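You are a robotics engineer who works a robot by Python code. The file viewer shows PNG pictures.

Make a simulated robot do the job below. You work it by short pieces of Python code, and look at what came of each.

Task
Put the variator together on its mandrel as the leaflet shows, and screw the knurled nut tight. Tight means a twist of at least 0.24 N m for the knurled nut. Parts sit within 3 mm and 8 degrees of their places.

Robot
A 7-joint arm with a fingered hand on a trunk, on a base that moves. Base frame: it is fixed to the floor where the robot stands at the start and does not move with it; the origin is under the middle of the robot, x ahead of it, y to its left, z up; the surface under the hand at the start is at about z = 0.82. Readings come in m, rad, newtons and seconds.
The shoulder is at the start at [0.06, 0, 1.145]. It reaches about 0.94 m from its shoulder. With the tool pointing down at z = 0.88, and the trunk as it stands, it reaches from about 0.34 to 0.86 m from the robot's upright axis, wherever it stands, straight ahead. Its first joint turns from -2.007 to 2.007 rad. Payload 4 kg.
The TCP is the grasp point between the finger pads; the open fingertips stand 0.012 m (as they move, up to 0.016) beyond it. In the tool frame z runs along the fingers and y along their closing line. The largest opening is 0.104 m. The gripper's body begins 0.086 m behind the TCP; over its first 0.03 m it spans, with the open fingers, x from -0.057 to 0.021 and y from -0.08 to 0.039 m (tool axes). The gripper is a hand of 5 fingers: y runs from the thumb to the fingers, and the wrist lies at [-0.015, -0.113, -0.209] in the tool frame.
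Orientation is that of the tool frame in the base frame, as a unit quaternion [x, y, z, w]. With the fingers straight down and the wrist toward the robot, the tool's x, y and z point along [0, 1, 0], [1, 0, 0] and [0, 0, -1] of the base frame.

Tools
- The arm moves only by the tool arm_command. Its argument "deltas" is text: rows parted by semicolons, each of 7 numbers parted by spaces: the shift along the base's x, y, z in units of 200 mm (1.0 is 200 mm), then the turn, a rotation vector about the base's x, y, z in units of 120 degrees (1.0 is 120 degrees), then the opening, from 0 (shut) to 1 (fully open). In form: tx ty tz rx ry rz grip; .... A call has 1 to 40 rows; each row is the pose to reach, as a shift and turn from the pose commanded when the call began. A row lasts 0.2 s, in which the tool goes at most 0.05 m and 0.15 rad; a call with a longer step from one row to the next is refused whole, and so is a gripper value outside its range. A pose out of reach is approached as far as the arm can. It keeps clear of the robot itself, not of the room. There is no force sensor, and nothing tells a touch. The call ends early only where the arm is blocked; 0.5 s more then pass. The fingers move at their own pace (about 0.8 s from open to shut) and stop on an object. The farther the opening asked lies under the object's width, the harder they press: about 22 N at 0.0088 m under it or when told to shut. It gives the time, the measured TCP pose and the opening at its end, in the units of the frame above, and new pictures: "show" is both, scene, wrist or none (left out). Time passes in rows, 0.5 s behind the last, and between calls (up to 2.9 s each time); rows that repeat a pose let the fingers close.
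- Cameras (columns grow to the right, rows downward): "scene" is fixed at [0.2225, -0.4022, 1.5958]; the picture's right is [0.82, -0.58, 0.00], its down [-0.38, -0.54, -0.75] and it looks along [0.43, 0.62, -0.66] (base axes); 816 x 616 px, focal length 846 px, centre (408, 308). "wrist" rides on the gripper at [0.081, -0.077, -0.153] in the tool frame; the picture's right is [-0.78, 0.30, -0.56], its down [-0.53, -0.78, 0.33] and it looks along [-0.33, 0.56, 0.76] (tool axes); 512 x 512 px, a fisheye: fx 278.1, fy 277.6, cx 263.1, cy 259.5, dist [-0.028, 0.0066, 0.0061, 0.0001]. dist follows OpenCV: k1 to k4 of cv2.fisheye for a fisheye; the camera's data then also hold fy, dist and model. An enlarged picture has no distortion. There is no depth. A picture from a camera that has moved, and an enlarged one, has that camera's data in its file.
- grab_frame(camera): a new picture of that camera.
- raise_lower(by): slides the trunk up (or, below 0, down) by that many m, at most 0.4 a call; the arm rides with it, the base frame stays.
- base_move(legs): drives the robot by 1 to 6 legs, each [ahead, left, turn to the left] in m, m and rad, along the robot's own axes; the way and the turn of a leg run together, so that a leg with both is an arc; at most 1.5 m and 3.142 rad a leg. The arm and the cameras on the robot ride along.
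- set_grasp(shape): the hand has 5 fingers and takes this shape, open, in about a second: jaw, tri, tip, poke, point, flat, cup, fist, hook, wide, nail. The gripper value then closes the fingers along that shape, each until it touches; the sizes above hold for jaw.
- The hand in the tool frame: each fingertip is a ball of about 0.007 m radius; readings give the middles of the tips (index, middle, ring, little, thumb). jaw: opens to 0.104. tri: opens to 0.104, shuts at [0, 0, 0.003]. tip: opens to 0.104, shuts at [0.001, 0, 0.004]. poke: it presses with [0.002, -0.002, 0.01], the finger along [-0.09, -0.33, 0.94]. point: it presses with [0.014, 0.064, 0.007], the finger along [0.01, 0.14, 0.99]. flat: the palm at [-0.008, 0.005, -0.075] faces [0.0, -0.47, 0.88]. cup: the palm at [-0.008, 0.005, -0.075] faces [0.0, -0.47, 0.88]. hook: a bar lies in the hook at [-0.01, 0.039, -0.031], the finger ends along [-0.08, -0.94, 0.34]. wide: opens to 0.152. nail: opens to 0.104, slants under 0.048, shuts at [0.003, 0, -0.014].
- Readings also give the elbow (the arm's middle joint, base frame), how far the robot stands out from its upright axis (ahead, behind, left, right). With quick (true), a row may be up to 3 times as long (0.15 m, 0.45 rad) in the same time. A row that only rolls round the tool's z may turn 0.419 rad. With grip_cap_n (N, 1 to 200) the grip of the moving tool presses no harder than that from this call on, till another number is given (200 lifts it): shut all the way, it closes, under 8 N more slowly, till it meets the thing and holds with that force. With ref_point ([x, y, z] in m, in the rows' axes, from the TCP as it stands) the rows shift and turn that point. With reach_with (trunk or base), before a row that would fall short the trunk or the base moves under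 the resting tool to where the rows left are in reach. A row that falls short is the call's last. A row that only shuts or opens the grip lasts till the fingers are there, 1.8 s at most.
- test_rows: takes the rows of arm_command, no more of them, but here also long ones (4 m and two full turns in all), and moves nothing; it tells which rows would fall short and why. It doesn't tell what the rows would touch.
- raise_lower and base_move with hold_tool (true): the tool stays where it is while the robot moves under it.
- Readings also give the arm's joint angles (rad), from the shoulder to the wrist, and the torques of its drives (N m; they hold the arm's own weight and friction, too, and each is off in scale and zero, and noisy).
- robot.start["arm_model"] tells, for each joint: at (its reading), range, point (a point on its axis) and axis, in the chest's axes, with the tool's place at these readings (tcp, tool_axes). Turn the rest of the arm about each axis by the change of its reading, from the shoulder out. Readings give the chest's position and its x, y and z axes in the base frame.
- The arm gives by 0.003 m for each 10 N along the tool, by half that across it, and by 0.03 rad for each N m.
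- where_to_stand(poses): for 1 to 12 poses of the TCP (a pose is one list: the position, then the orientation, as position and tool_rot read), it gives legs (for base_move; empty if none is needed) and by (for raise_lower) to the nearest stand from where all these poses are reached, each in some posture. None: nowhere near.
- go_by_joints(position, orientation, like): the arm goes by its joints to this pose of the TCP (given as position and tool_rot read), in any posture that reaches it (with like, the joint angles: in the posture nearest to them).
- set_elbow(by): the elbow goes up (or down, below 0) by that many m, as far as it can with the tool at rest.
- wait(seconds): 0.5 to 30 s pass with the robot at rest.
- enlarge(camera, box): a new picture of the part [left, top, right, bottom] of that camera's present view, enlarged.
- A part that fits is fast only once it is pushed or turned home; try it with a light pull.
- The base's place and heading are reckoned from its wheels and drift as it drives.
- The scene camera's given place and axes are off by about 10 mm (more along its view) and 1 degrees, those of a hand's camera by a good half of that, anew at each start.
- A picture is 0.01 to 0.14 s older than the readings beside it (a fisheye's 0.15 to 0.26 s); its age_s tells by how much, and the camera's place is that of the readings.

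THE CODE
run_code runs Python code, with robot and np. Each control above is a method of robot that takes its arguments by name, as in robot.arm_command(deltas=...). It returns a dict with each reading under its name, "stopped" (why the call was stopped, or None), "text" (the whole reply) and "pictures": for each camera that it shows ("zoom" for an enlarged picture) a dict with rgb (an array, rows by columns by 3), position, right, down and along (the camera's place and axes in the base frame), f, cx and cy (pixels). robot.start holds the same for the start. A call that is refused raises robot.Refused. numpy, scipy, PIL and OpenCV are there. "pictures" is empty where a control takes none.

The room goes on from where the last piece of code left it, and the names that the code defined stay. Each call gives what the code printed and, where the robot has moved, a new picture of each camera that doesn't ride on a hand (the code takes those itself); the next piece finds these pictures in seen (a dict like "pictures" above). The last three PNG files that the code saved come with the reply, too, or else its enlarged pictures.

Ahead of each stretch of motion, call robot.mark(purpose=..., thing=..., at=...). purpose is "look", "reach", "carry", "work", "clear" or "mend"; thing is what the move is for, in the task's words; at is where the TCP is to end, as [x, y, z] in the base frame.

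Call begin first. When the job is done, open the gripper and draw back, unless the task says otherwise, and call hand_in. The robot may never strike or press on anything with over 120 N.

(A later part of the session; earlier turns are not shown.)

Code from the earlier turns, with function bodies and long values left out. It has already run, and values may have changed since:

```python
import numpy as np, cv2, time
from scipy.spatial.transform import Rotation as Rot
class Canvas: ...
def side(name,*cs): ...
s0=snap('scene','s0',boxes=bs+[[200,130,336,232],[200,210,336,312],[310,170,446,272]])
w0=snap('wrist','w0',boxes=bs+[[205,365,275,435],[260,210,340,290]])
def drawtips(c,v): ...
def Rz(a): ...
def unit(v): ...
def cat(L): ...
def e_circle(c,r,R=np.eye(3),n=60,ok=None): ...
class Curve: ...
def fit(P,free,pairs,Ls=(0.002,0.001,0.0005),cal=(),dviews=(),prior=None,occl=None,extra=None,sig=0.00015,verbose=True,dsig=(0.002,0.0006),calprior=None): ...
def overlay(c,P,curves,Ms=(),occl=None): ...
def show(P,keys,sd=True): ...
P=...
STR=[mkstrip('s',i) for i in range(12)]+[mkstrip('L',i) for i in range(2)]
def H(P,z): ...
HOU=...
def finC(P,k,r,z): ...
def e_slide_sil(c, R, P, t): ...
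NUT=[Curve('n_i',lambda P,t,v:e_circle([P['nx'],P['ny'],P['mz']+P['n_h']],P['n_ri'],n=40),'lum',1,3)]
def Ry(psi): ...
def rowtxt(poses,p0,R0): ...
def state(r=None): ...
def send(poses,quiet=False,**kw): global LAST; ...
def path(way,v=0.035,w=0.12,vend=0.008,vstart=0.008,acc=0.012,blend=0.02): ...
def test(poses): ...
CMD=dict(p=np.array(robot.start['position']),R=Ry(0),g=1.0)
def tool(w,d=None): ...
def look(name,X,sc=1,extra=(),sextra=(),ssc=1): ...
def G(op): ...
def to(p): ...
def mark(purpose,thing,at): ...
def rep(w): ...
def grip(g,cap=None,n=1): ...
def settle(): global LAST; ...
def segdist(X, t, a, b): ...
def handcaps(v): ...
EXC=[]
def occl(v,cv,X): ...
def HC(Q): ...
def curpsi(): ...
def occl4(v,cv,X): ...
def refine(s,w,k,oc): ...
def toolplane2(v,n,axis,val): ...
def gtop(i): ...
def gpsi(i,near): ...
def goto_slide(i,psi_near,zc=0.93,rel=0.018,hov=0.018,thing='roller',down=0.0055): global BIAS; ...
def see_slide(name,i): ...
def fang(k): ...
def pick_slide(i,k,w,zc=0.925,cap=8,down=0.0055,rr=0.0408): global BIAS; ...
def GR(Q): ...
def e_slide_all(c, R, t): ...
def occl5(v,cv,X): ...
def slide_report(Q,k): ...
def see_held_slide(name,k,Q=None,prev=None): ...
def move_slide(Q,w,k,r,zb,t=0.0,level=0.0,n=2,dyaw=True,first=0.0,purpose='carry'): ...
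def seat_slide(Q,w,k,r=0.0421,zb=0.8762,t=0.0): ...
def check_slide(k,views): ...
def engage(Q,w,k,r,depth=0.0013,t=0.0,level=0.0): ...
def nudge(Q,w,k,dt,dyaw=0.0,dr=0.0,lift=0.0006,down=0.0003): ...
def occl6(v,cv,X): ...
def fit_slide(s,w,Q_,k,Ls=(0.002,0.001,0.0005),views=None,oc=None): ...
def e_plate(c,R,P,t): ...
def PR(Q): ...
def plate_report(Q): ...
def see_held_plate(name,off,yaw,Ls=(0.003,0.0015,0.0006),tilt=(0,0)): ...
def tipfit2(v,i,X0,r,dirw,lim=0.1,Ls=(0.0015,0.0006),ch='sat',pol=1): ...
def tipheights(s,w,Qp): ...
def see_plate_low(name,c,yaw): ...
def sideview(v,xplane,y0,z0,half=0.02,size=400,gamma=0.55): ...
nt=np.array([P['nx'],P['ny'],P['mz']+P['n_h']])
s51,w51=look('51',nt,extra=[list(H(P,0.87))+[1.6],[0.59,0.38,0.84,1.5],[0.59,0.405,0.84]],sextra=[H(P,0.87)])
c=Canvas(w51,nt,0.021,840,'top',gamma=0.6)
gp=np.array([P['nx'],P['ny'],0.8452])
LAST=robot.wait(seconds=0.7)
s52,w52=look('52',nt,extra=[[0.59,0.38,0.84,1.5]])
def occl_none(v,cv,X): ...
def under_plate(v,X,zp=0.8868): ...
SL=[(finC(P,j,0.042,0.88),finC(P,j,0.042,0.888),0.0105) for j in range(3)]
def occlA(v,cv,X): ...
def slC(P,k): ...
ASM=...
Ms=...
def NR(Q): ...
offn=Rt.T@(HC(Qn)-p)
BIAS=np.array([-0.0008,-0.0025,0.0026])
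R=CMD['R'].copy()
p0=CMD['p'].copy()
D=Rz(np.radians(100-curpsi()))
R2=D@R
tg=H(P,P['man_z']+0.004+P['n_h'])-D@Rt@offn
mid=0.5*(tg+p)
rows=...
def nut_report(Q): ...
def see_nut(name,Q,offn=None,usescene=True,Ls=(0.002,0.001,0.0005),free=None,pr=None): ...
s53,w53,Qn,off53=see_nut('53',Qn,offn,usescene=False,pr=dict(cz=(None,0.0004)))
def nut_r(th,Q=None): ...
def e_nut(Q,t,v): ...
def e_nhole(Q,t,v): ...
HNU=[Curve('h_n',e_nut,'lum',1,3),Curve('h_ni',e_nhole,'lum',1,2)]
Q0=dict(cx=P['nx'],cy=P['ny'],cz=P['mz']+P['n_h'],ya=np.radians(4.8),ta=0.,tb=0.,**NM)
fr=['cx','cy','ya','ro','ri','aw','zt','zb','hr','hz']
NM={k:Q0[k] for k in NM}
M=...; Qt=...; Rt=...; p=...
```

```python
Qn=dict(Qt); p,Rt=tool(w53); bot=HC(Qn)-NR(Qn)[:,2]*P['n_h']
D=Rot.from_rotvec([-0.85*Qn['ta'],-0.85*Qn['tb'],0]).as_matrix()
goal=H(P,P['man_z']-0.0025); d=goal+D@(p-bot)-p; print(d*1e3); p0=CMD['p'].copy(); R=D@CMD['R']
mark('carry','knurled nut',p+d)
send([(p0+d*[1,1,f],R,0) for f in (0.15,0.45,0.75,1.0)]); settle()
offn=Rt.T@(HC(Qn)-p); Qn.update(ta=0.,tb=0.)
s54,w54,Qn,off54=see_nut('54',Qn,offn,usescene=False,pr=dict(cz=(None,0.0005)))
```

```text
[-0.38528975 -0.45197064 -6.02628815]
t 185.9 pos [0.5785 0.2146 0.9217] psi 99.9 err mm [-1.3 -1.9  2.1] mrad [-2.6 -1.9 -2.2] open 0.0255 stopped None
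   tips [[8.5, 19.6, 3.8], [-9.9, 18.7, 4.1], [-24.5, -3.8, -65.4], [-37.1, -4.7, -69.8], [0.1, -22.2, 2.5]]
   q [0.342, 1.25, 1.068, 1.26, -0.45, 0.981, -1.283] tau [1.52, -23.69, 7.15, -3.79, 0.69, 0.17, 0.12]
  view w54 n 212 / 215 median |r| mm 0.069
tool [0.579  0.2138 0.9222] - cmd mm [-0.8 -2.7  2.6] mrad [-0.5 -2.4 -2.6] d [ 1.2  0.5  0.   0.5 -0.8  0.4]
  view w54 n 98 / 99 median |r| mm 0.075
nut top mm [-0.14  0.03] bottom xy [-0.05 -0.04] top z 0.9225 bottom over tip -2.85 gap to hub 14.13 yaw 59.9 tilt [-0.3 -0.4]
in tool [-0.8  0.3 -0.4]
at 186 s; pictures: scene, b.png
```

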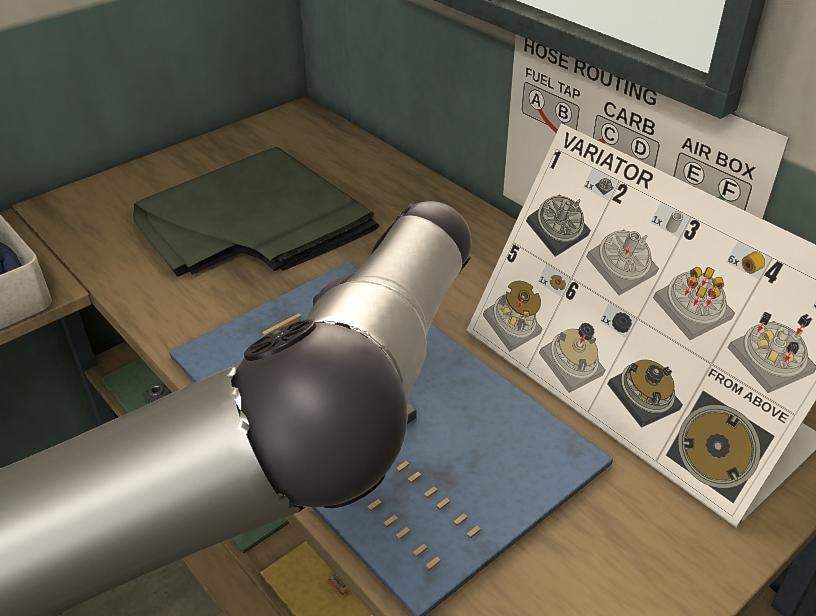

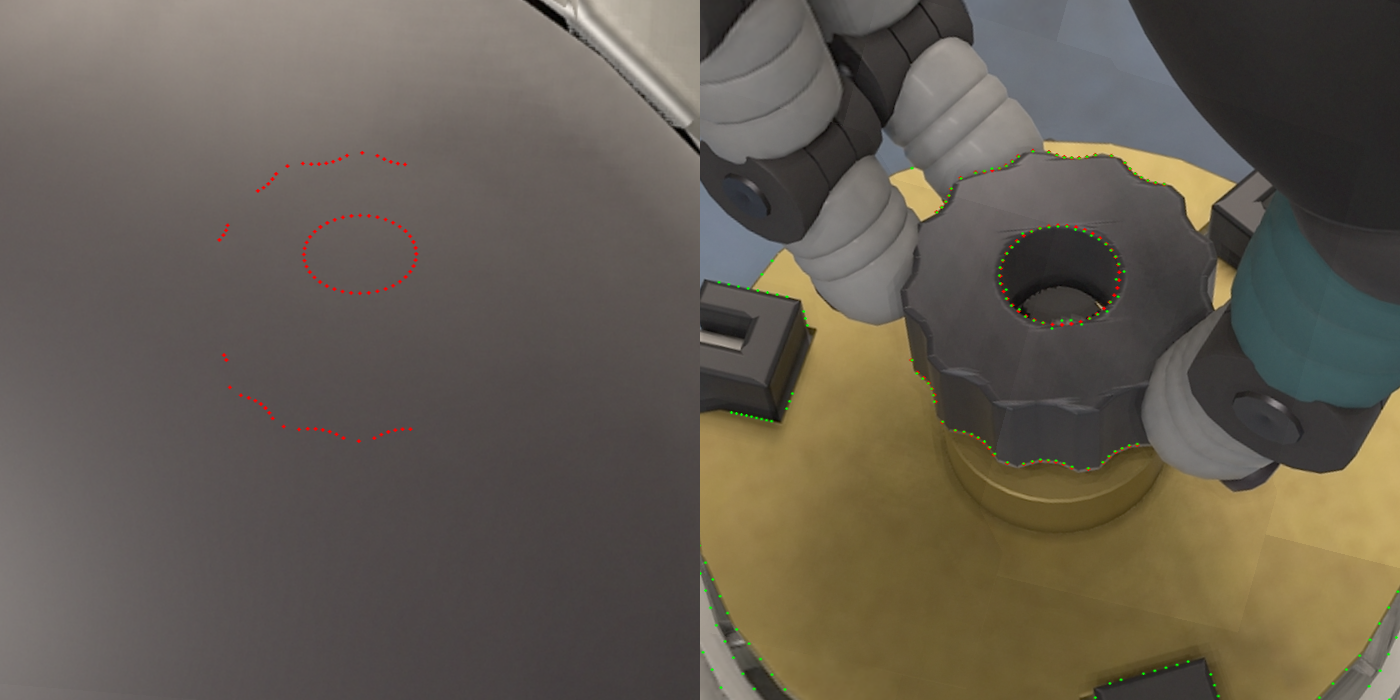

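```python
def profile(total,vmax,acc):
    # eased steps summing to total
    n=1
    while True:
        v=np.minimum(vmax,np.minimum(np.arange(1,n+1),np.arange(n,0,-1))*acc)
        if v.sum()>=abs(total): return np.cumsum(v/v.sum())*total
        n+=1
def turn_rows(ang,dz,g,vmax=0.147,acc=0.08,pre=0.0,B=None):
    B=BIAS if B is None else B; c=to(H(P,0)) if B is BIAS else H(P,0)-B; p0=CMD['p'].copy(); R0=CMD['R'].copy(); rows=[]
    th=profile(np.radians(ang),vmax,acc)
    for j,a in enumerate(th):
        q=c+Rz(a)@(p0-c); q[2]=p0[2]+dz*a/th[-1]+pre*min(1,(j+1)/2); rows.append((q,Rz(a)@R0,g))
    return rows
BIAS=np.array([-0.0007,-0.0023,0.0025])
mark('work','knurled nut',tool(w54)[0]-[0,0,0.002])
send(turn_rows(-125,-0.0006,0,pre=-0.0015)); settle(); state()
Qn['ya']-=np.radians(125)
s55,w55,Qn,off55=see_nut('55',Qn,off54)
```

```text
t 190.0 pos [0.5797 0.2147 0.9203] psi -24.9 err mm [-1.2 -2.4  2.8] mrad [ 2.7 -2.5  1.5] open 0.0253 stopped None
   tips [[8.5, 19.6, 3.8], [-7.4, 18.4, 3.6], [-24.5, -3.8, -65.4], [-37.1, -4.7, -69.8], [1.7, -22.0, 2.4]]
   q [-1.065, 0.946, -0.777, 1.646, 0.232, 0.37, 0.897] tau [-1.05, -21.35, -5.6, -7.57, 0.11, -0.64, 0.12]
t 190.5 pos [0.5796 0.2149 0.9199] psi -24.8 err mm [-1.3 -2.2  2.4] mrad [ 1.  -3.6  2.6] open 0.0253 stopped None
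   tips [[8.5, 19.6, 3.8], [-7.4, 18.4, 3.6], [-24.5, -3.8, -65.4], [-37.1, -4.7, -69.8], [1.7, -22.0, 2.4]]
   q [-1.065, 0.948, -0.777, 1.644, 0.232, 0.372, 0.895] tau [-1.03, -21.32, -4.51, -7.53, 0.2, -0.69, 0.03]
  view w55 n 211 / 217 median |r| mm 0.077
tool [0.5804 0.2148 0.9204] - cmd mm [-0.5 -2.4  2.9] mrad [ 0.4 -4.3  2.4] d [-0.1 -0.6 -0.1  0.1 -0.5  0.4]
  view s55 n 68 / 76 median |r| mm 0.056
  view w55 n 93 / 96 median |r| mm 0.094
nut top mm [0.32 0.67] bottom xy [-0.16  0.47] top z 0.9207 bottom over tip -4.64 gap to hub 12.34 yaw -65.9 tilt [-0.9  2.1]
in tool [-0.  -0.3 -0.3]
at 190 s; pictures: scene, b.png
```

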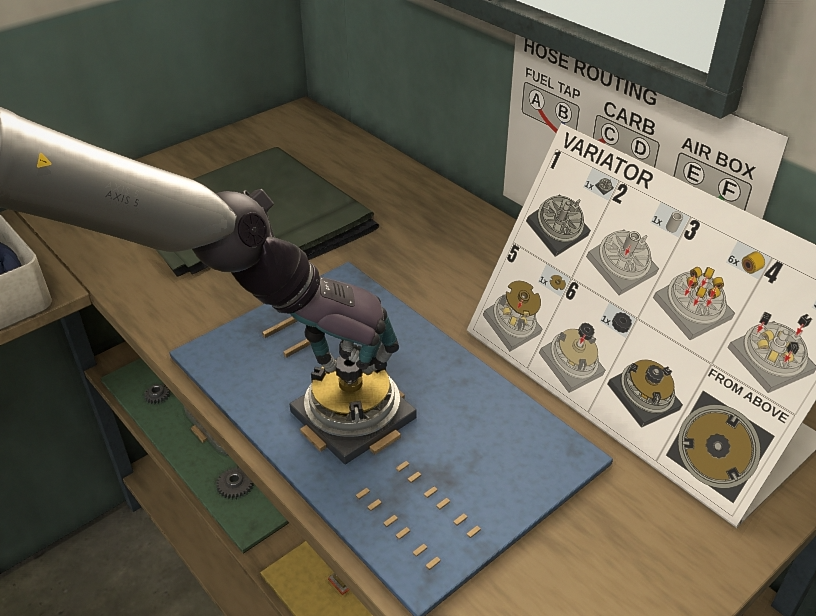

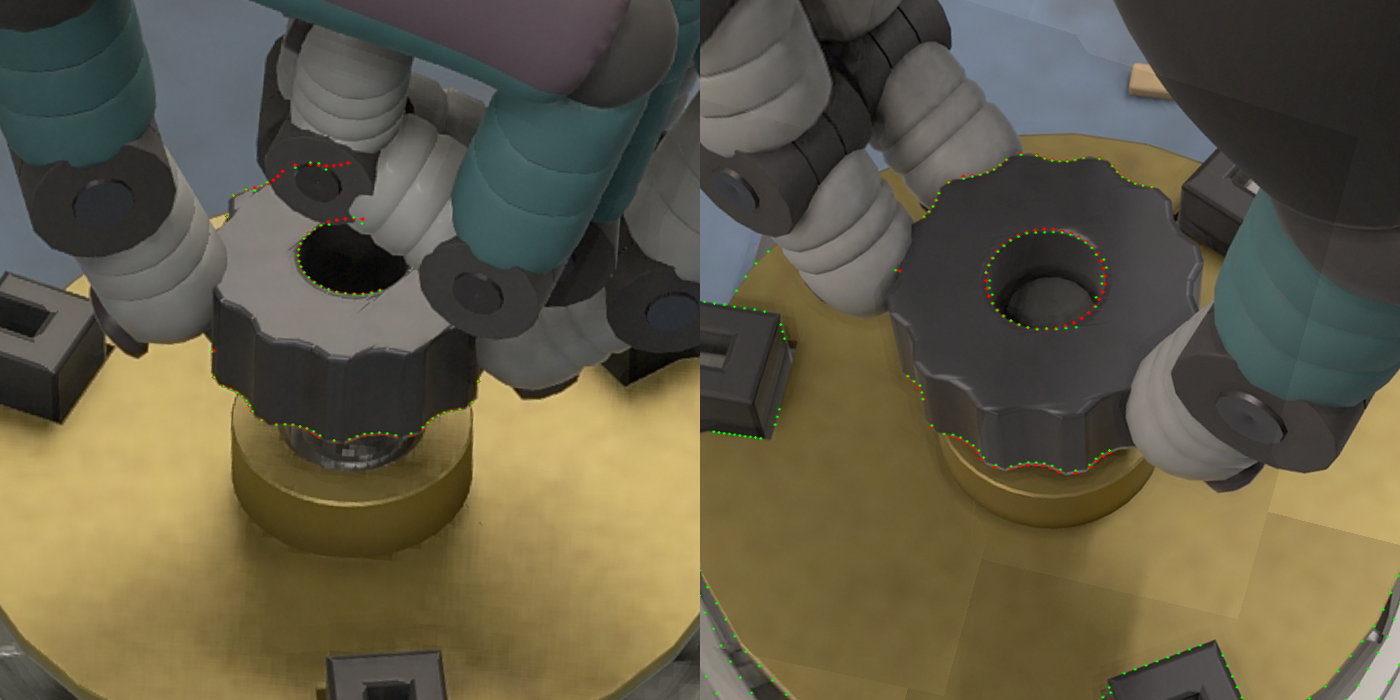

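```python
p,Rt=tool(w55); bot=HC(Qn)-NR(Qn)[:,2]*P['n_h']
mark('work','knurled nut',p-[0,0,0.003])
D=Rot.from_rotvec([-0.6*Qn['ta'],-0.6*Qn['tb'],0]).as_matrix(); d=np.r_[(H(P,0)-bot)[:2]*0.7,0]+D@(p-bot)-(p-bot)
save=dict(CMD); CMD['p']=CMD['p']+d; CMD['R']=D@CMD['R']; rows=turn_rows(-20,-0.003,0,acc=0.06); CMD.update(save)
send(rows); settle(); state()
Qn['ya']-=np.radians(20)
s56,w56,Qn,off56=see_nut('56',Qn,off55)
```

```text
t 191.7 pos [0.5794 0.2147 0.9168] psi -44.8 err mm [-1.4 -1.9  2.3] mrad [-2.1  1.9  2.6] open 0.0267 stopped None
   tips [[8.5, 19.6, 3.8], [-8.4, 19.4, 3.9], [-24.5, -3.8, -65.4], [-37.1, -4.7, -69.8], [1.7, -22.0, 2.4]]
   q [-1.168, 1.094, -0.935, 1.536, 0.309, 0.63, 1.225] tau [-0.24, -22.22, -7.07, -6.13, 0.0, -0.5, 0.12]
t 192.2 pos [0.5795 0.2146 0.9168] psi -44.8 err mm [-1.3 -2.   2.3] mrad [-2.1  1.9  2.6] open 0.0264 stopped None
   tips [[8.5, 19.6, 3.8], [-8.4, 19.4, 3.9], [-24.5, -3.8, -65.4], [-37.1, -4.7, -69.8], [1.7, -22.0, 2.4]]
   q [-1.166, 1.094, -0.935, 1.534, 0.309, 0.632, 1.225] tau [-0.29, -23.31, -6.74, -6.23, -0.14, -0.65, 0.04]
  view w56 n 196 / 210 median |r| mm 0.064
tool [0.5801 0.2145 0.9169] - cmd mm [-0.6 -2.   2.4] mrad [-2.4  1.6  2.2] d [-0.6 -0.4 -0.2  0.2 -0.2  0.1]
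  view s56 n 22 / 22 median |r| mm 0.035
  view w56 n 91 / 97 median |r| mm 0.121
nut top mm [0.2  0.44] bottom xy [0.04 0.31] top z 0.9173 bottom over tip -8.04 gap to hub 8.94 yaw -87.2 tilt [-0.6  0.7]
in tool [-0.  -0.2 -0.4]
at 192 s; pictures: scene, b.png
```

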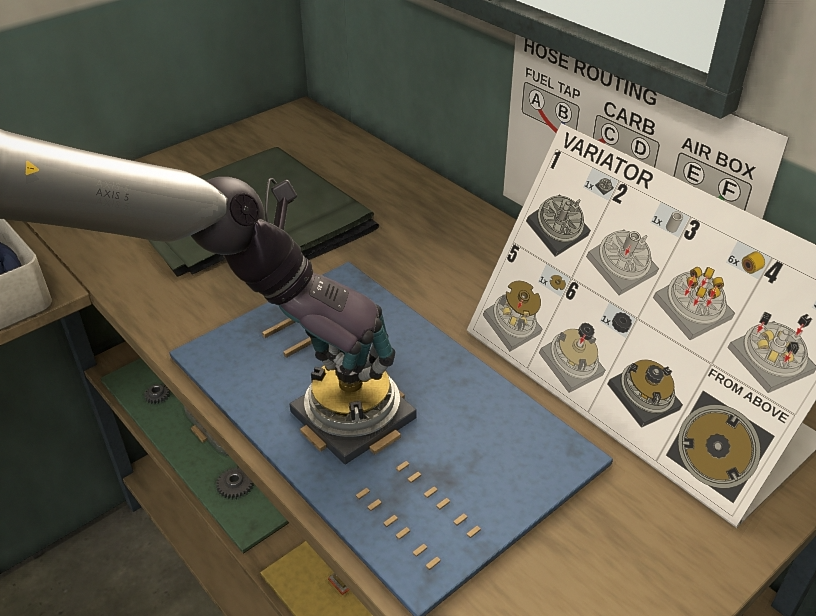

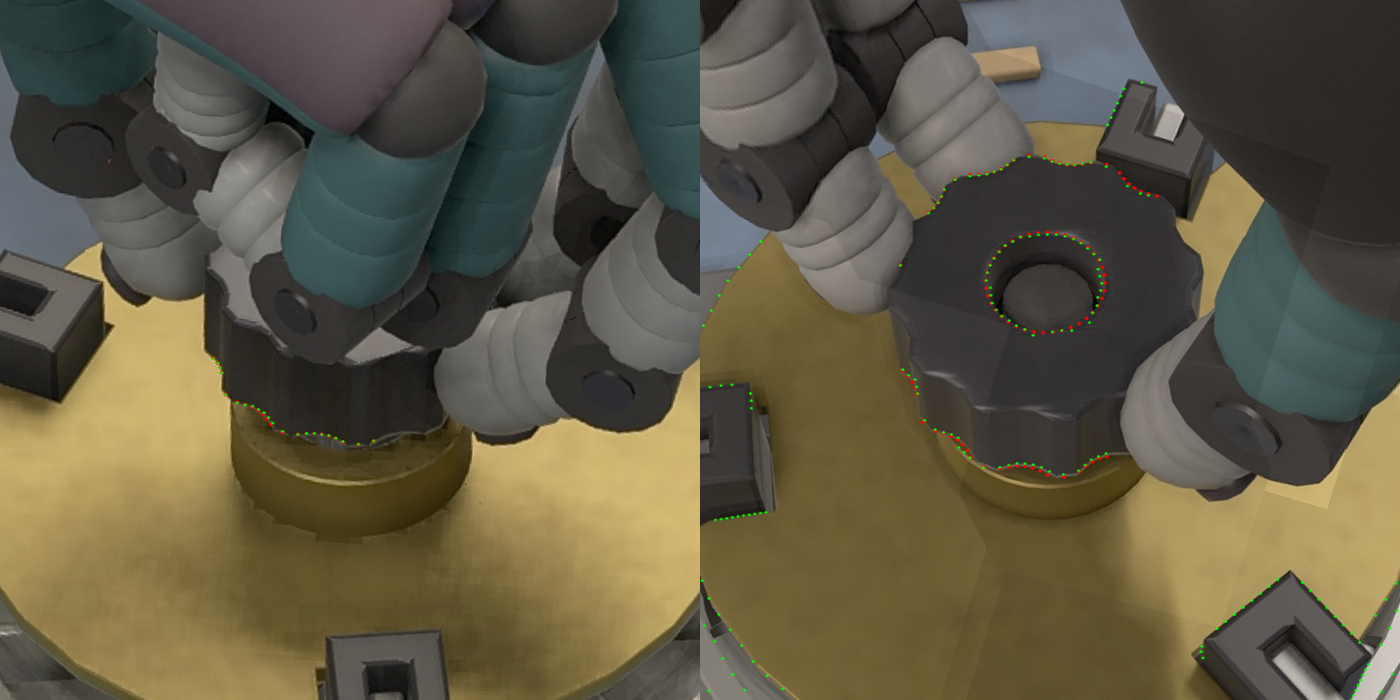

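```python
p,Rt=tool(w56); mark('work','knurled nut',p-[0,0,0.004])
save=dict(CMD); CMD['p']=CMD['p']+[-0.0001,-0.0002,0]; rows=turn_rows(-15,-0.004,0,acc=0.045); CMD.update(save)
send(rows); settle(); state()
Qn['ya']-=np.radians(15)
s57,w57,Qn,off57=see_nut('57',Qn,off56)
```

```text
t 193.6 pos [0.5793 0.2149 0.9137] psi -59.8 err mm [-1.3 -1.4  3.2] mrad [ 0.8 -3.3  2.2] open 0.0273 stopped None
   tips [[8.5, 19.6, 3.8], [-8.8, 18.5, 3.7], [-24.5, -3.8, -65.4], [-37.1, -4.7, -69.8], [-0.8, -22.1, 3.7]]
   q [-1.169, 1.182, -0.998, 1.419, 0.346, 0.855, 1.452] tau [-0.51, -22.56, -6.7, -3.76, -0.03, 0.22, 0.05]
t 194.1 pos [0.5792 0.2149 0.9136] psi -59.8 err mm [-1.4 -1.4  3.1] mrad [ 0.8 -3.3  2.2] open 0.0273 stopped None
   tips [[8.5, 19.6, 3.8], [-8.8, 18.5, 3.7], [-24.5, -3.8, -65.4], [-37.1, -4.7, -69.8], [-0.8, -22.1, 3.7]]
   q [-1.171, 1.182, -0.998, 1.422, 0.346, 0.853, 1.452] tau [-0.39, -22.17, -5.55, -3.21, -0.17, 0.38, 0.0]
  view w57 n 181 / 191 median |r| mm 0.087
tool [0.5805 0.2143 0.9148] - cmd mm [-0.2 -2.   4.4] mrad [ 0.5 -3.9  3. ] d [ 0.7 -1.   0.1  0.9 -0.2  0.4]
  view s57 n 3 / 18 median |r| mm 0.156
  view w57 n 88 / 96 median |r| mm 0.099
nut top mm [-0.06 -0.13] bottom xy [-0.18 -0.27] top z 0.9156 bottom over tip -9.74 gap to hub 7.23 yaw -99.0 tilt [-0.6  0.5]
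in tool [-0.7 -0.2 -0.8]
at 194 s; pictures: scene, b.png
```

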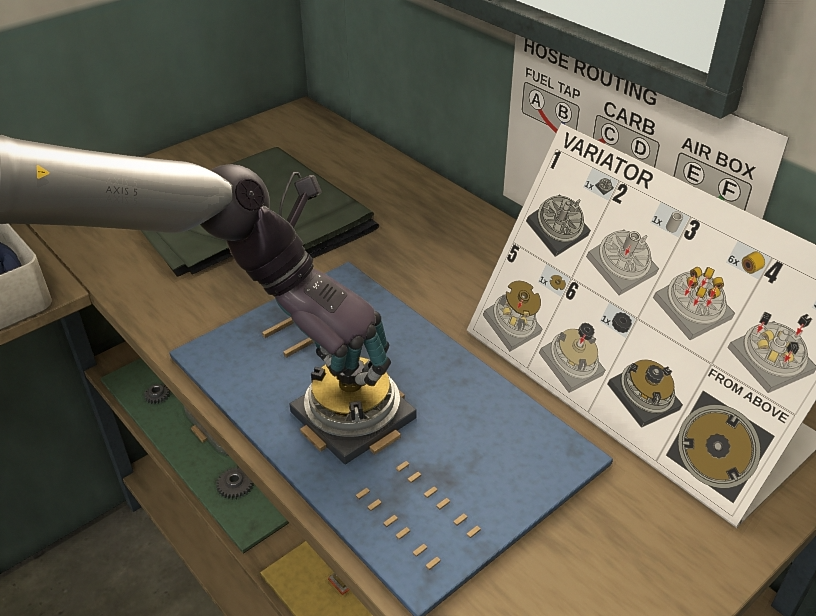

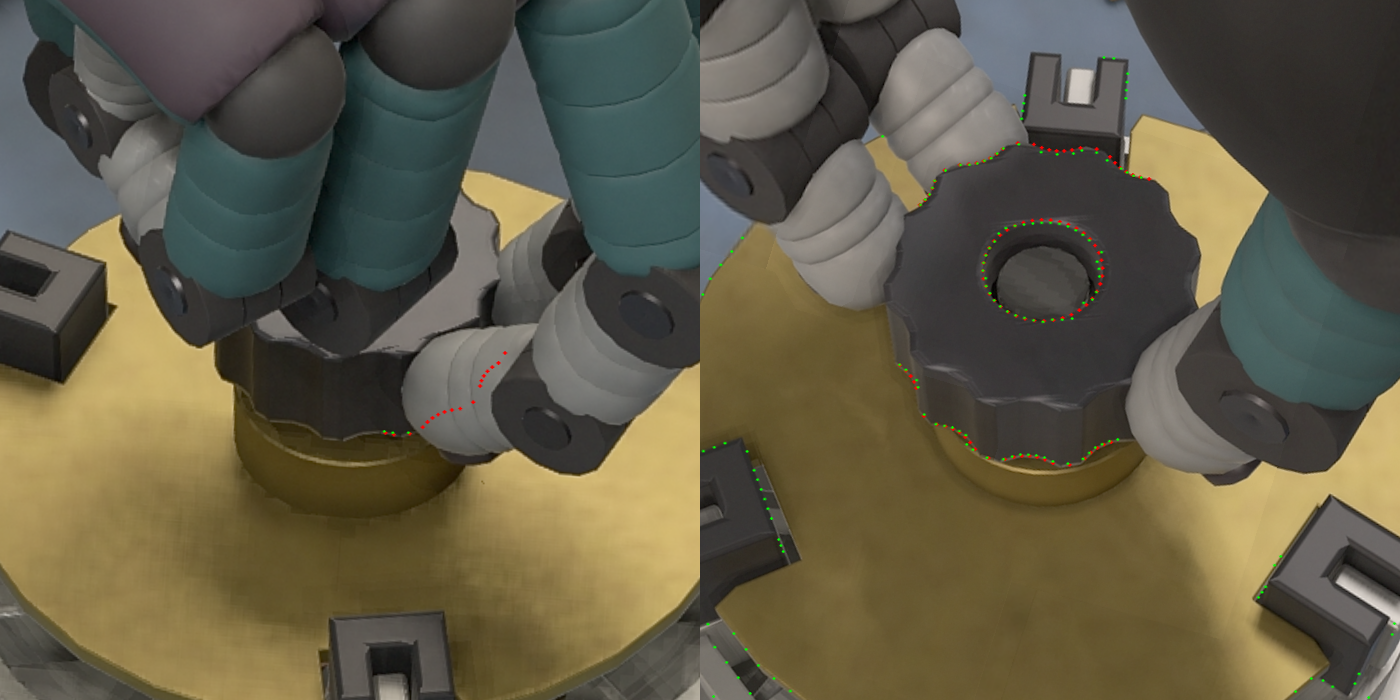

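```python
print(robot.start['arm_model'])
import inspect
for a in (-30,-45,-60,-75,-90):
    rows=turn_rows(a,0,0)
    print(a,len(rows)); test(rows[-1:]) if False else test(rows)
```

```text
{'at': [-0.71506, 0.22113, -0.33755, 1.82701, -0.33842, 0.52918, 0.65031], 'range': [[-1.95477, 1.95477], [-0.31416, 2.70526], [-2.56563, 2.56563], [0.03491, 2.6529], [-2.86234, 2.86234], [-2.00713, 2.00713], [-3.00197, 3.00197]], 'point': [[0.0589, -0.0012, -0.0998], [0.0588, -0.0013, 0.0002], [0.0761, 0.0137, 0.1026], [0.1164, 0.0486, 0.3418], [0.2106, 0.0829, 0.2918], [0.4107, 0.1558, 0.1856], [0.4529, 0.1559, 0.1297]], 'axis': [[0.001, 0.0011, -1.0], [-0.6557, 0.755, 0.0002], [0.1646, 0.1427, 0.976], [-0.3748, 0.9243, -0.072], [0.8409, 0.3062, -0.4463], [-0.4832, 0.7962, -0.3641], [0.6027, 0.0009, -0.7979]], 'slides': [False, False, False, False, False, False, False], 'tcp': [0.5245, 0.171, -0.0235], 'tool_axes': [[-0.0001, 1.0, 0.0011], [1.0, 0.0001, 0.0011], [0.0011, 0.0011, -1.0]]}
-30 5
-45 7
-60 9
-75 10
-90 12
at 194 s; pictures: scene
```

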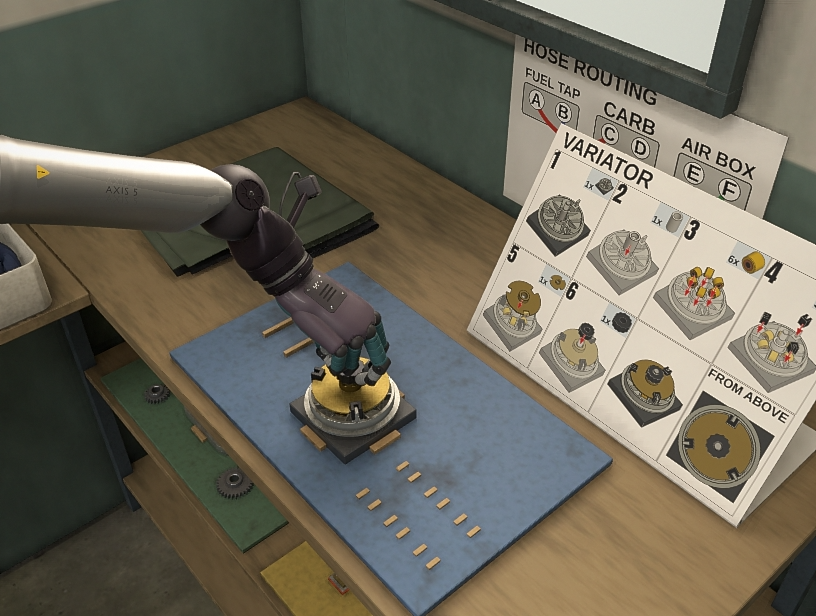

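```python
for a in (-40,-60,-90):
    rows=turn_rows(a,0,0)
    r=test(rows); print(a, r if not isinstance(r,dict) else r['text'])
rows=turn_rows(190,0,0); r=test(rows); print(r if not isinstance(r,dict) else r['text'])
```

```text
-40 every row is in reach
fingertips at the last pose, as now bent (base frame): [[0.585, 0.194, 0.909], [0.567, 0.197, 0.909], [0.552, 0.222, 0.976], [0.54, 0.225, 0.981], [0.582, 0.236, 0.91]]
-60 every row is in reach
fingertips at the last pose, as now bent (base frame): [[0.578, 0.193, 0.909], [0.562, 0.202, 0.909], [0.557, 0.231, 0.976], [0.546, 0.238, 0.981], [0.59, 0.234, 0.91]]
-90 every row is in reach
fingertips at the last pose, as now bent (base frame): [[0.567, 0.197, 0.909], [0.558, 0.213, 0.909], [0.568, 0.24, 0.976], [0.562, 0.251, 0.981], [0.598, 0.226, 0.91]]
would fall short: row 23, 24 (row 23: joint 6, 7 at its end (1 is at the shoulder); short by 0.002 m and 1.222 rad; another posture of the arm reaches the last pose; with reach_with the robot looks for a place from which the rows are in reach)
fingertips at the last pose, as now bent (base frame): [[0.56, 0.223, 0.909], [0.574, 0.235, 0.909], [0.603, 0.23, 0.976], [0.612, 0.238, 0.981], [0.594, 0.198, 0.91]]
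at 194 s; pictures: scene
```

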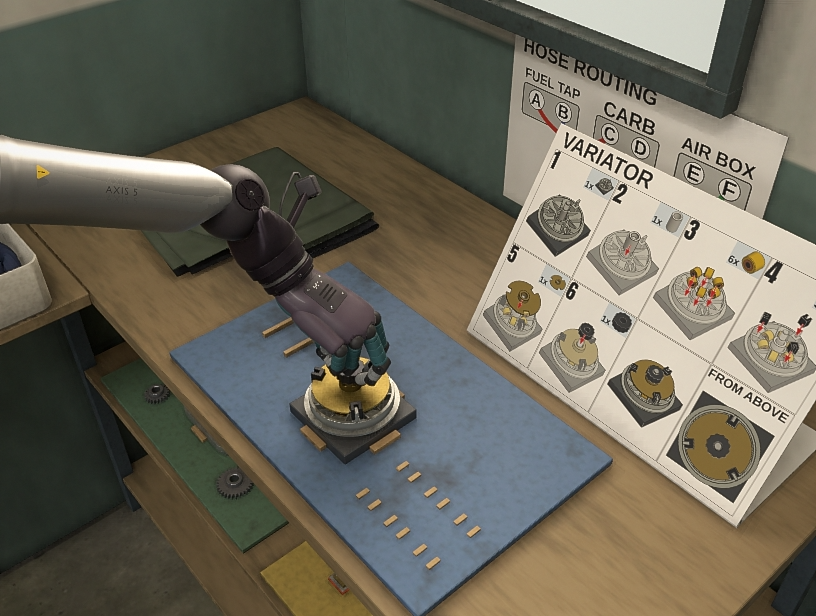

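```python
rows=turn_rows(-65,-0.0003,0)
mark('work','knurled nut',rows[-1][0]+BIAS)
send(rows); settle()
print(LAST['joint angles'] if 'joint angles' in LAST else LAST.keys())
Q0=dict(Qn); Q0['ya']-=np.radians(65)
s58,w58,Qn,off58=see_nut('58',Q0,offn=off57,usescene=False)
print(LAST['text'])
```

```text
t 196.2 pos [0.579  0.2147 0.9142] psi -124.5 err mm [-1.4 -1.6  4. ] mrad [-0.3  5.7  7.3] open 0.0269 stopped None
   tips [[8.5, 19.6, 3.8], [-8.8, 18.5, 3.7], [-24.5, -3.8, -65.4], [-37.1, -4.7, -69.8], [-0.8, -22.1, 3.7]]
   q [-0.853, 1.382, -1.012, 0.806, 0.564, 1.747, 2.377] tau [0.05, -25.66, -3.93, -4.34, 0.17, 0.78, 0.0]
[-0.853, 1.382, -1.011, 0.805, 0.565, 1.749, 2.377]
  view w58 n 210 / 223 median |r| mm 0.072
tool [0.58   0.2135 0.9139] - cmd mm [-0.4 -2.8  3.7] mrad [-1.2  7.7  8.1] d [-0.9  1.1  1.3  0.6 -0.8  0.2]
  view w58 n 93 / 100 median |r| mm 0.066
nut top mm [-0.76  0.22] bottom xy [-0.87 -0.41] top z 0.9141 bottom over tip -11.24 gap to hub 5.73 yaw -161.7 tilt [-2.8  0.5]
in tool [-1.4 -0.2 -0.2]
time_s: 196.7
position: [0.579, 0.2147, 0.9141]
tool_rot: [0.955, -0.297, 0.022, 0.0]
opening: 0.0269
shape: tri
fingertips: [[0.0085, 0.0196, 0.0038], [-0.0088, 0.0185, 0.0037], [-0.0245, -0.0038, -0.0654], [-0.0371, -0.0047, -0.0698], [-0.0008, -0.0221, 0.0037]]
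joint angles: [-0.853, 1.382, -1.011, 0.805, 0.565, 1.749, 2.377]
joint torques: [-0.49, -25.85, -3.89, -4.37, 0.12, 0.72, 0.06]
elbow: [0.2878, 0.2589, 1.2125]
trunk travel left (down, up): [-0.725, 0.265]
robot x, y, heading: [0.0007, -0.0009, 0.001]
stands out: [0.68, 0.276, 0.374, 0.276]
chest position: [0.0026, 0.0021, 1.1466]
chest axes: [[1.0, -0.0001, -0.0017], [0.0001, 1.0, -0.0019], [0.0017, 0.0019, 1.0]]
at 197 s; pictures: scene, b.png
```

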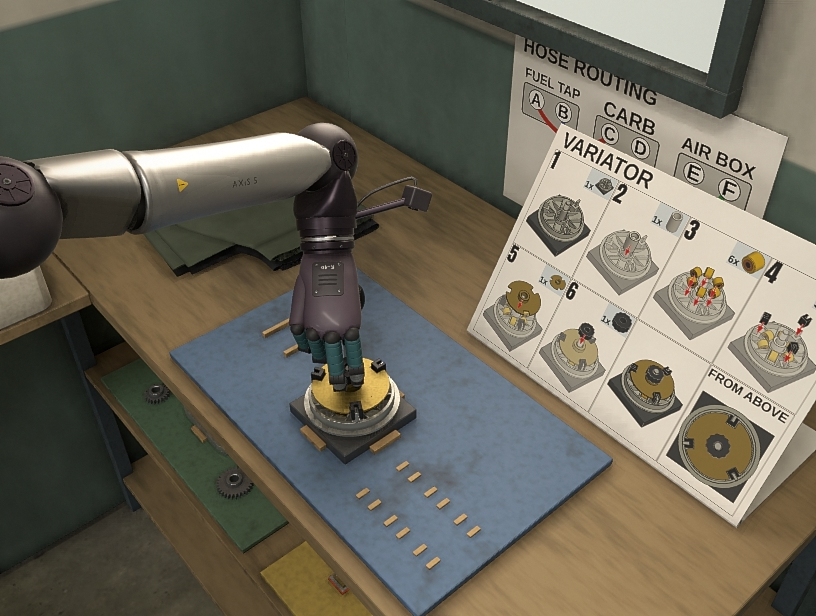

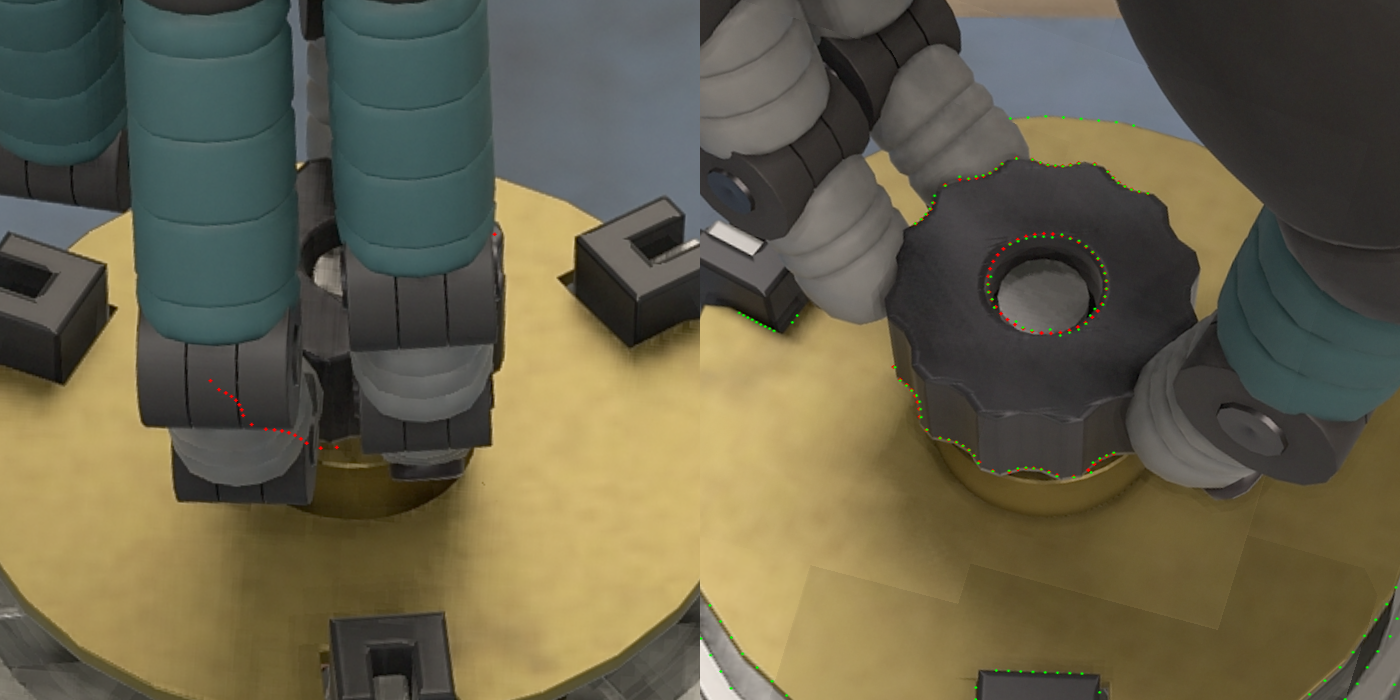

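```python
from scipy.spatial.transform import Rotation as Rot
def back_rows(psi_to,ztcp,op=0.048,vmax=0.147,acc=0.08,B=None):
    B=BIAS if B is None else B
    p0=CMD['p'].copy(); R0=CMD['R'].copy(); ps0=curpsi()
    tilt=Rot.from_matrix(Ry(ps0).T@R0).as_rotvec()
    p1=H(P,ztcp)-B
    th=profile(np.radians(psi_to-ps0),vmax,acc); rows=[]
    for j,a in enumerate(th):
        u=a/th[-1]; v=min(1,u*3)
        rows.append((p0+(p1-p0)*v, Ry(ps0+np.degrees(a))@Rot.from_rotvec(tilt*(1-v)).as_matrix(), G(op)))
    return rows
def nutz(name,Q,usescene=False):
    Q=dict(Q); Q['cx'],Q['cy']=P['hx'],P['hy']; Q['ta']=Q['tb']=0.
    return see_nut(name,Q,usescene=usescene,free=['cz','ya'],pr=dict(cz=(None,.003),ya=(None,.3)))
Q=dict(Qn); Q['cx'],Q['cy']=P['hx'],P['hy']; Q['ta']=Q['tb']=0.; Q['cz']=0.915
fit(Q,['cz','ya'],[(w58,c) for c in HNU],Ls=(0.002,0.001,0.0005),occl=occl); nut_report(Q); Qn=Q
rows=back_rows(100,0.9143)
print(len(rows), test(rows))
```

```text
view w58 n 90 / 100 median |r| mm 0.144
nut top mm [0. 0.] bottom xy [0. 0.] top z 0.9154 bottom over tip -9.95 gap to hub 7.03 yaw -163.0 tilt [0. 0.]
28 would fall short: row 23, 24, 25, 26, 27, 28 (row 23: joint 6, 7 at its end (1 is at the shoulder); short by 0.002 m and 2.304 rad; another posture of the arm reaches the last pose; with reach_with the robot looks for a place from which the rows are in reach)
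fingertips at the last pose, as now bent (base frame): [[0.567, 0.232, 0.91], [0.585, 0.235, 0.911], [0.605, 0.215, 0.979], [0.617, 0.216, 0.984], [0.584, 0.193, 0.911]]
at 197 s; pictures: scene
```

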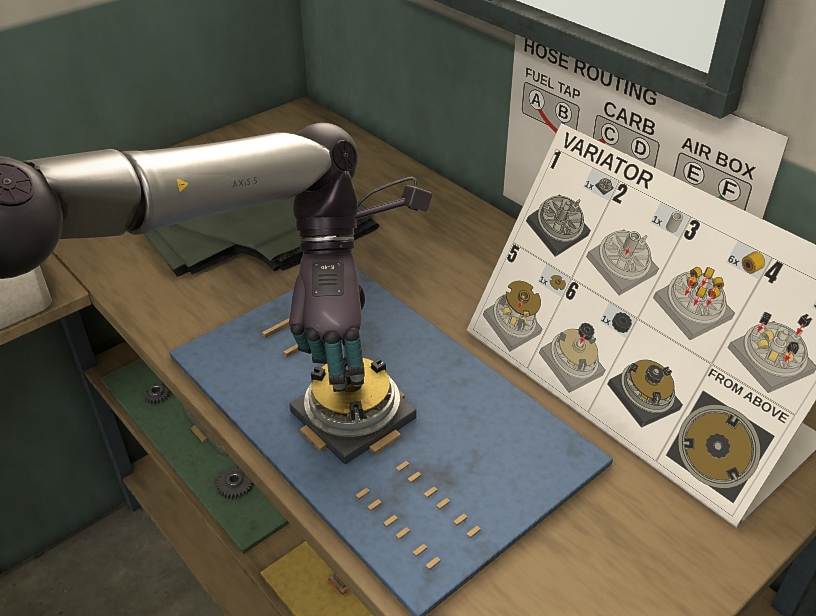

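```python
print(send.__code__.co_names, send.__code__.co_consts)
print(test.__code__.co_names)
def deltas2(poses):
    out=[]; prev=np.zeros(3)
    for p,R,g in poses:
        rv=Rot.from_matrix(R@CMD['R'].T).as_rotvec(); n=np.linalg.norm(rv)
        if n>1e-6:
            alt=rv/n*(n-2*np.pi)
            if np.linalg.norm(alt-prev)<np.linalg.norm(rv-prev): rv=alt
        prev=rv
        out.append(' '.join('%.6f'%v for v in list((np.asarray(p)-CMD['p'])/0.2)+list(rv/np.radians(120))+[g]))
    return '; '.join(out)
for ps in (100,115,130):
    rows=back_rows(ps,0.9146)
    print(ps,robot.test_rows(deltas=deltas2(rows))['text'])
```

```text
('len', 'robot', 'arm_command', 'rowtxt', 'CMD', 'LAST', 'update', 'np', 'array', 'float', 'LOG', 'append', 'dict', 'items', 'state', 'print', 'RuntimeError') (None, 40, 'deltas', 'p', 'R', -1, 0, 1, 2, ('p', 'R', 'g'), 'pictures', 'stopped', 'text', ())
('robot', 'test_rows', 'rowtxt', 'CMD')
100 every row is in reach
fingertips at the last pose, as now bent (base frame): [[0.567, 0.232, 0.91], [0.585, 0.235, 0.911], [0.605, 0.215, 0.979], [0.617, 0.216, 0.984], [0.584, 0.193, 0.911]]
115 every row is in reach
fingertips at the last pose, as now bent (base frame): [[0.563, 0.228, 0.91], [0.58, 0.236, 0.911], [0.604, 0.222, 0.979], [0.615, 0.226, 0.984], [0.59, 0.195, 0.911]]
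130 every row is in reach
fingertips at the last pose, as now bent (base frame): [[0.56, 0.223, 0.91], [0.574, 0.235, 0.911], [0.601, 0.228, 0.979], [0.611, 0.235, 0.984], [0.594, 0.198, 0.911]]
at 197 s; pictures: scene
```

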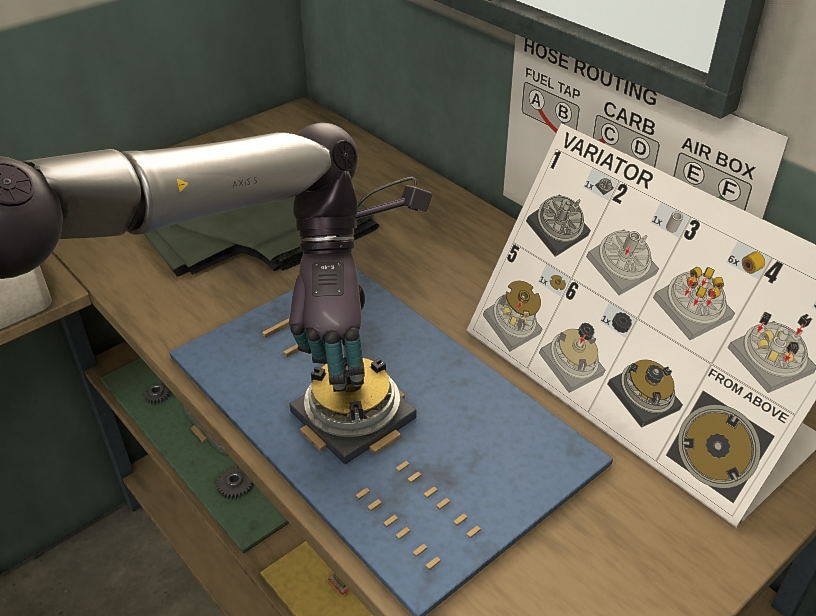

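```python
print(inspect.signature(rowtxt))
rowtxt_old=rowtxt
def rowtxt(poses,p0=None,R0=None):
    p0=CMD['p'] if p0 is None else p0; R0=CMD['R'] if R0 is None else R0
    out=[]; prev=np.zeros(3)
    for p,R,g in poses:
        rv=Rot.from_matrix(R@R0.T).as_rotvec(); n=np.linalg.norm(rv)
        if n>1e-6:
            alt=rv/n*(n-2*np.pi)
            if np.linalg.norm(alt-prev)<np.linalg.norm(rv-prev): rv=alt
        prev=rv
        out.append(' '.join('%.6f'%v for v in list((np.asarray(p)-p0)/0.2)+list(rv/np.radians(120))+[g]))
    return '; '.join(out)
rows=back_rows(115,0.9146)
t=test(rows); print(t); assert t.startswith('every row')
mark('reach','knurled nut',rows[-1][0]+BIAS)
send([(CMD['p'],CMD['R'],G(0.048))]+rows); settle()
s59,w59,Qn,off59=nutz('59',Qn)
```

```text
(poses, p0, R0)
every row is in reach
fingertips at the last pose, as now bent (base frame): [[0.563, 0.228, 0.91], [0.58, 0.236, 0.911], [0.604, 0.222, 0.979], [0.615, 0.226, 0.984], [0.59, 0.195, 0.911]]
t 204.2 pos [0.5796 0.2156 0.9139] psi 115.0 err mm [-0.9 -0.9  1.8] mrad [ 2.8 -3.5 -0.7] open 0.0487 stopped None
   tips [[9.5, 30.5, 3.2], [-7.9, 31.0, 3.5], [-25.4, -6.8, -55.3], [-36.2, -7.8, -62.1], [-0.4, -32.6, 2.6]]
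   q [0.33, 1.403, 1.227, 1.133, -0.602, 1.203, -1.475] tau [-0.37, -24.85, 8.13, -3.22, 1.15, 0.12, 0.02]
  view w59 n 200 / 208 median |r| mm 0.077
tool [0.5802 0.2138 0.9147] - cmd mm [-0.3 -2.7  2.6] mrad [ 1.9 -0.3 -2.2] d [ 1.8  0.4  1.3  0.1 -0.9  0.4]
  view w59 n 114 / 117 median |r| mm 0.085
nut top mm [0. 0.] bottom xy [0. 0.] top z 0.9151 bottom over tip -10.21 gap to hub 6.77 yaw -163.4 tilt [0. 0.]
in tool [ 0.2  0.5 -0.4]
at 205 s; pictures: scene, b.png
```

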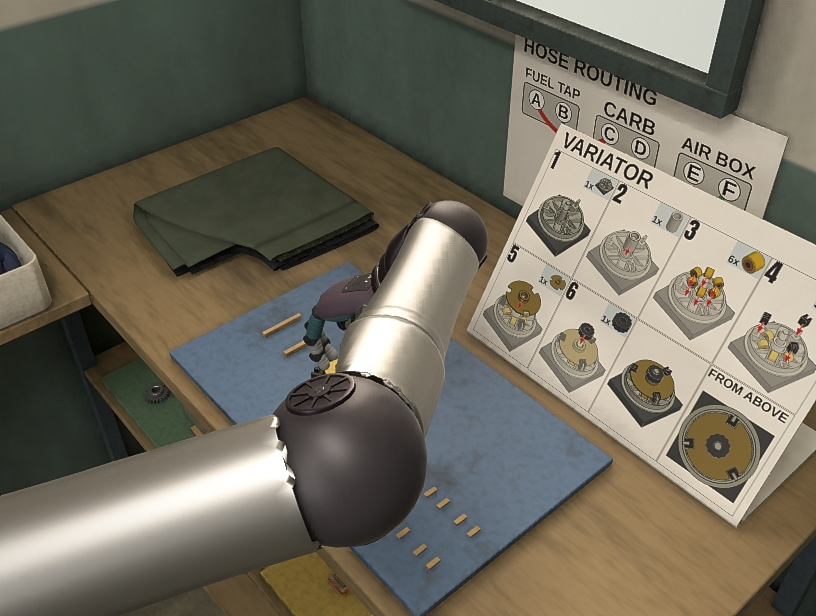

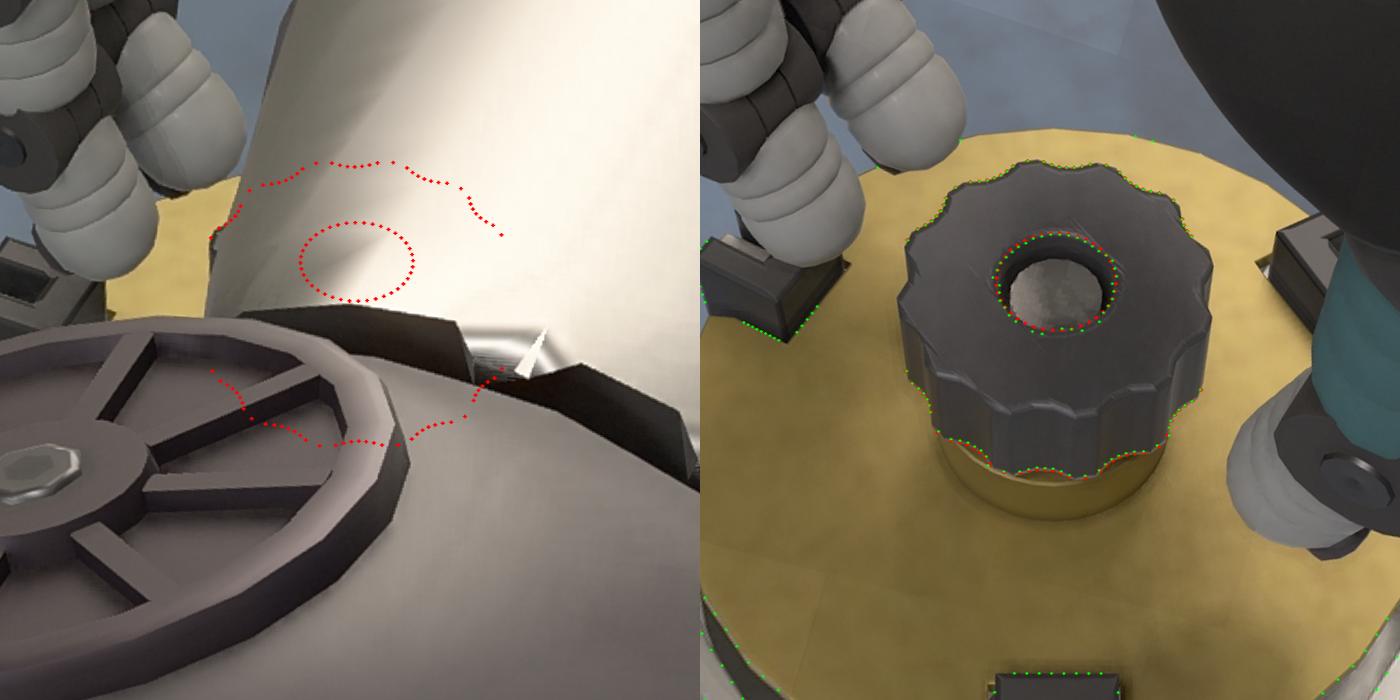

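```python
mark('work','knurled nut',H(P,0.9134))
g0=[(CMD['p'].copy(),CMD['R'].copy(),0)]
rows=turn_rows(-240,-0.0012,0,pre=-0.001)
send(g0+rows,grip_cap_n=10); settle()
Q0=dict(Qn); Q0['ya']-=np.radians(240); Q0['cz']-=0.0012
s60,w60,Qn,off60=nutz('60',Q0)
```

```text
t 212.4 pos [0.5791 0.214  0.9128] psi -125.0 err mm [-1.4 -2.5  2.9] mrad [-5.1  3.7 -0.4] open 0.0269 stopped None
   tips [[9.1, 20.4, 3.9], [-9.1, 19.6, 4.2], [-24.9, -3.9, -65.8], [-37.1, -5.5, -71.5], [0.1, -22.2, 2.8]]
   q [-0.813, 1.391, -0.984, 0.747, 0.56, 1.805, 2.374] tau [0.61, -26.74, -4.31, -4.25, -0.3, 0.78, 0.09]
  view w60 n 210 / 222 median |r| mm 0.076
tool [0.5797 0.2142 0.9133] - cmd mm [-0.8 -2.3  3.4] mrad [-2.5  6.6  0.6] d [-0.4  0.9  1.   0.3  0.5  0.2]
  view w60 n 98 / 101 median |r| mm 0.15
nut top mm [0. 0.] bottom xy [0. 0.] top z 0.9140 bottom over tip -11.29 gap to hub 5.68 yaw -402.2 tilt [0. 0.]
in tool [ 0.1 -0.1 -0.7]
at 213 s; pictures: scene, b.png
```

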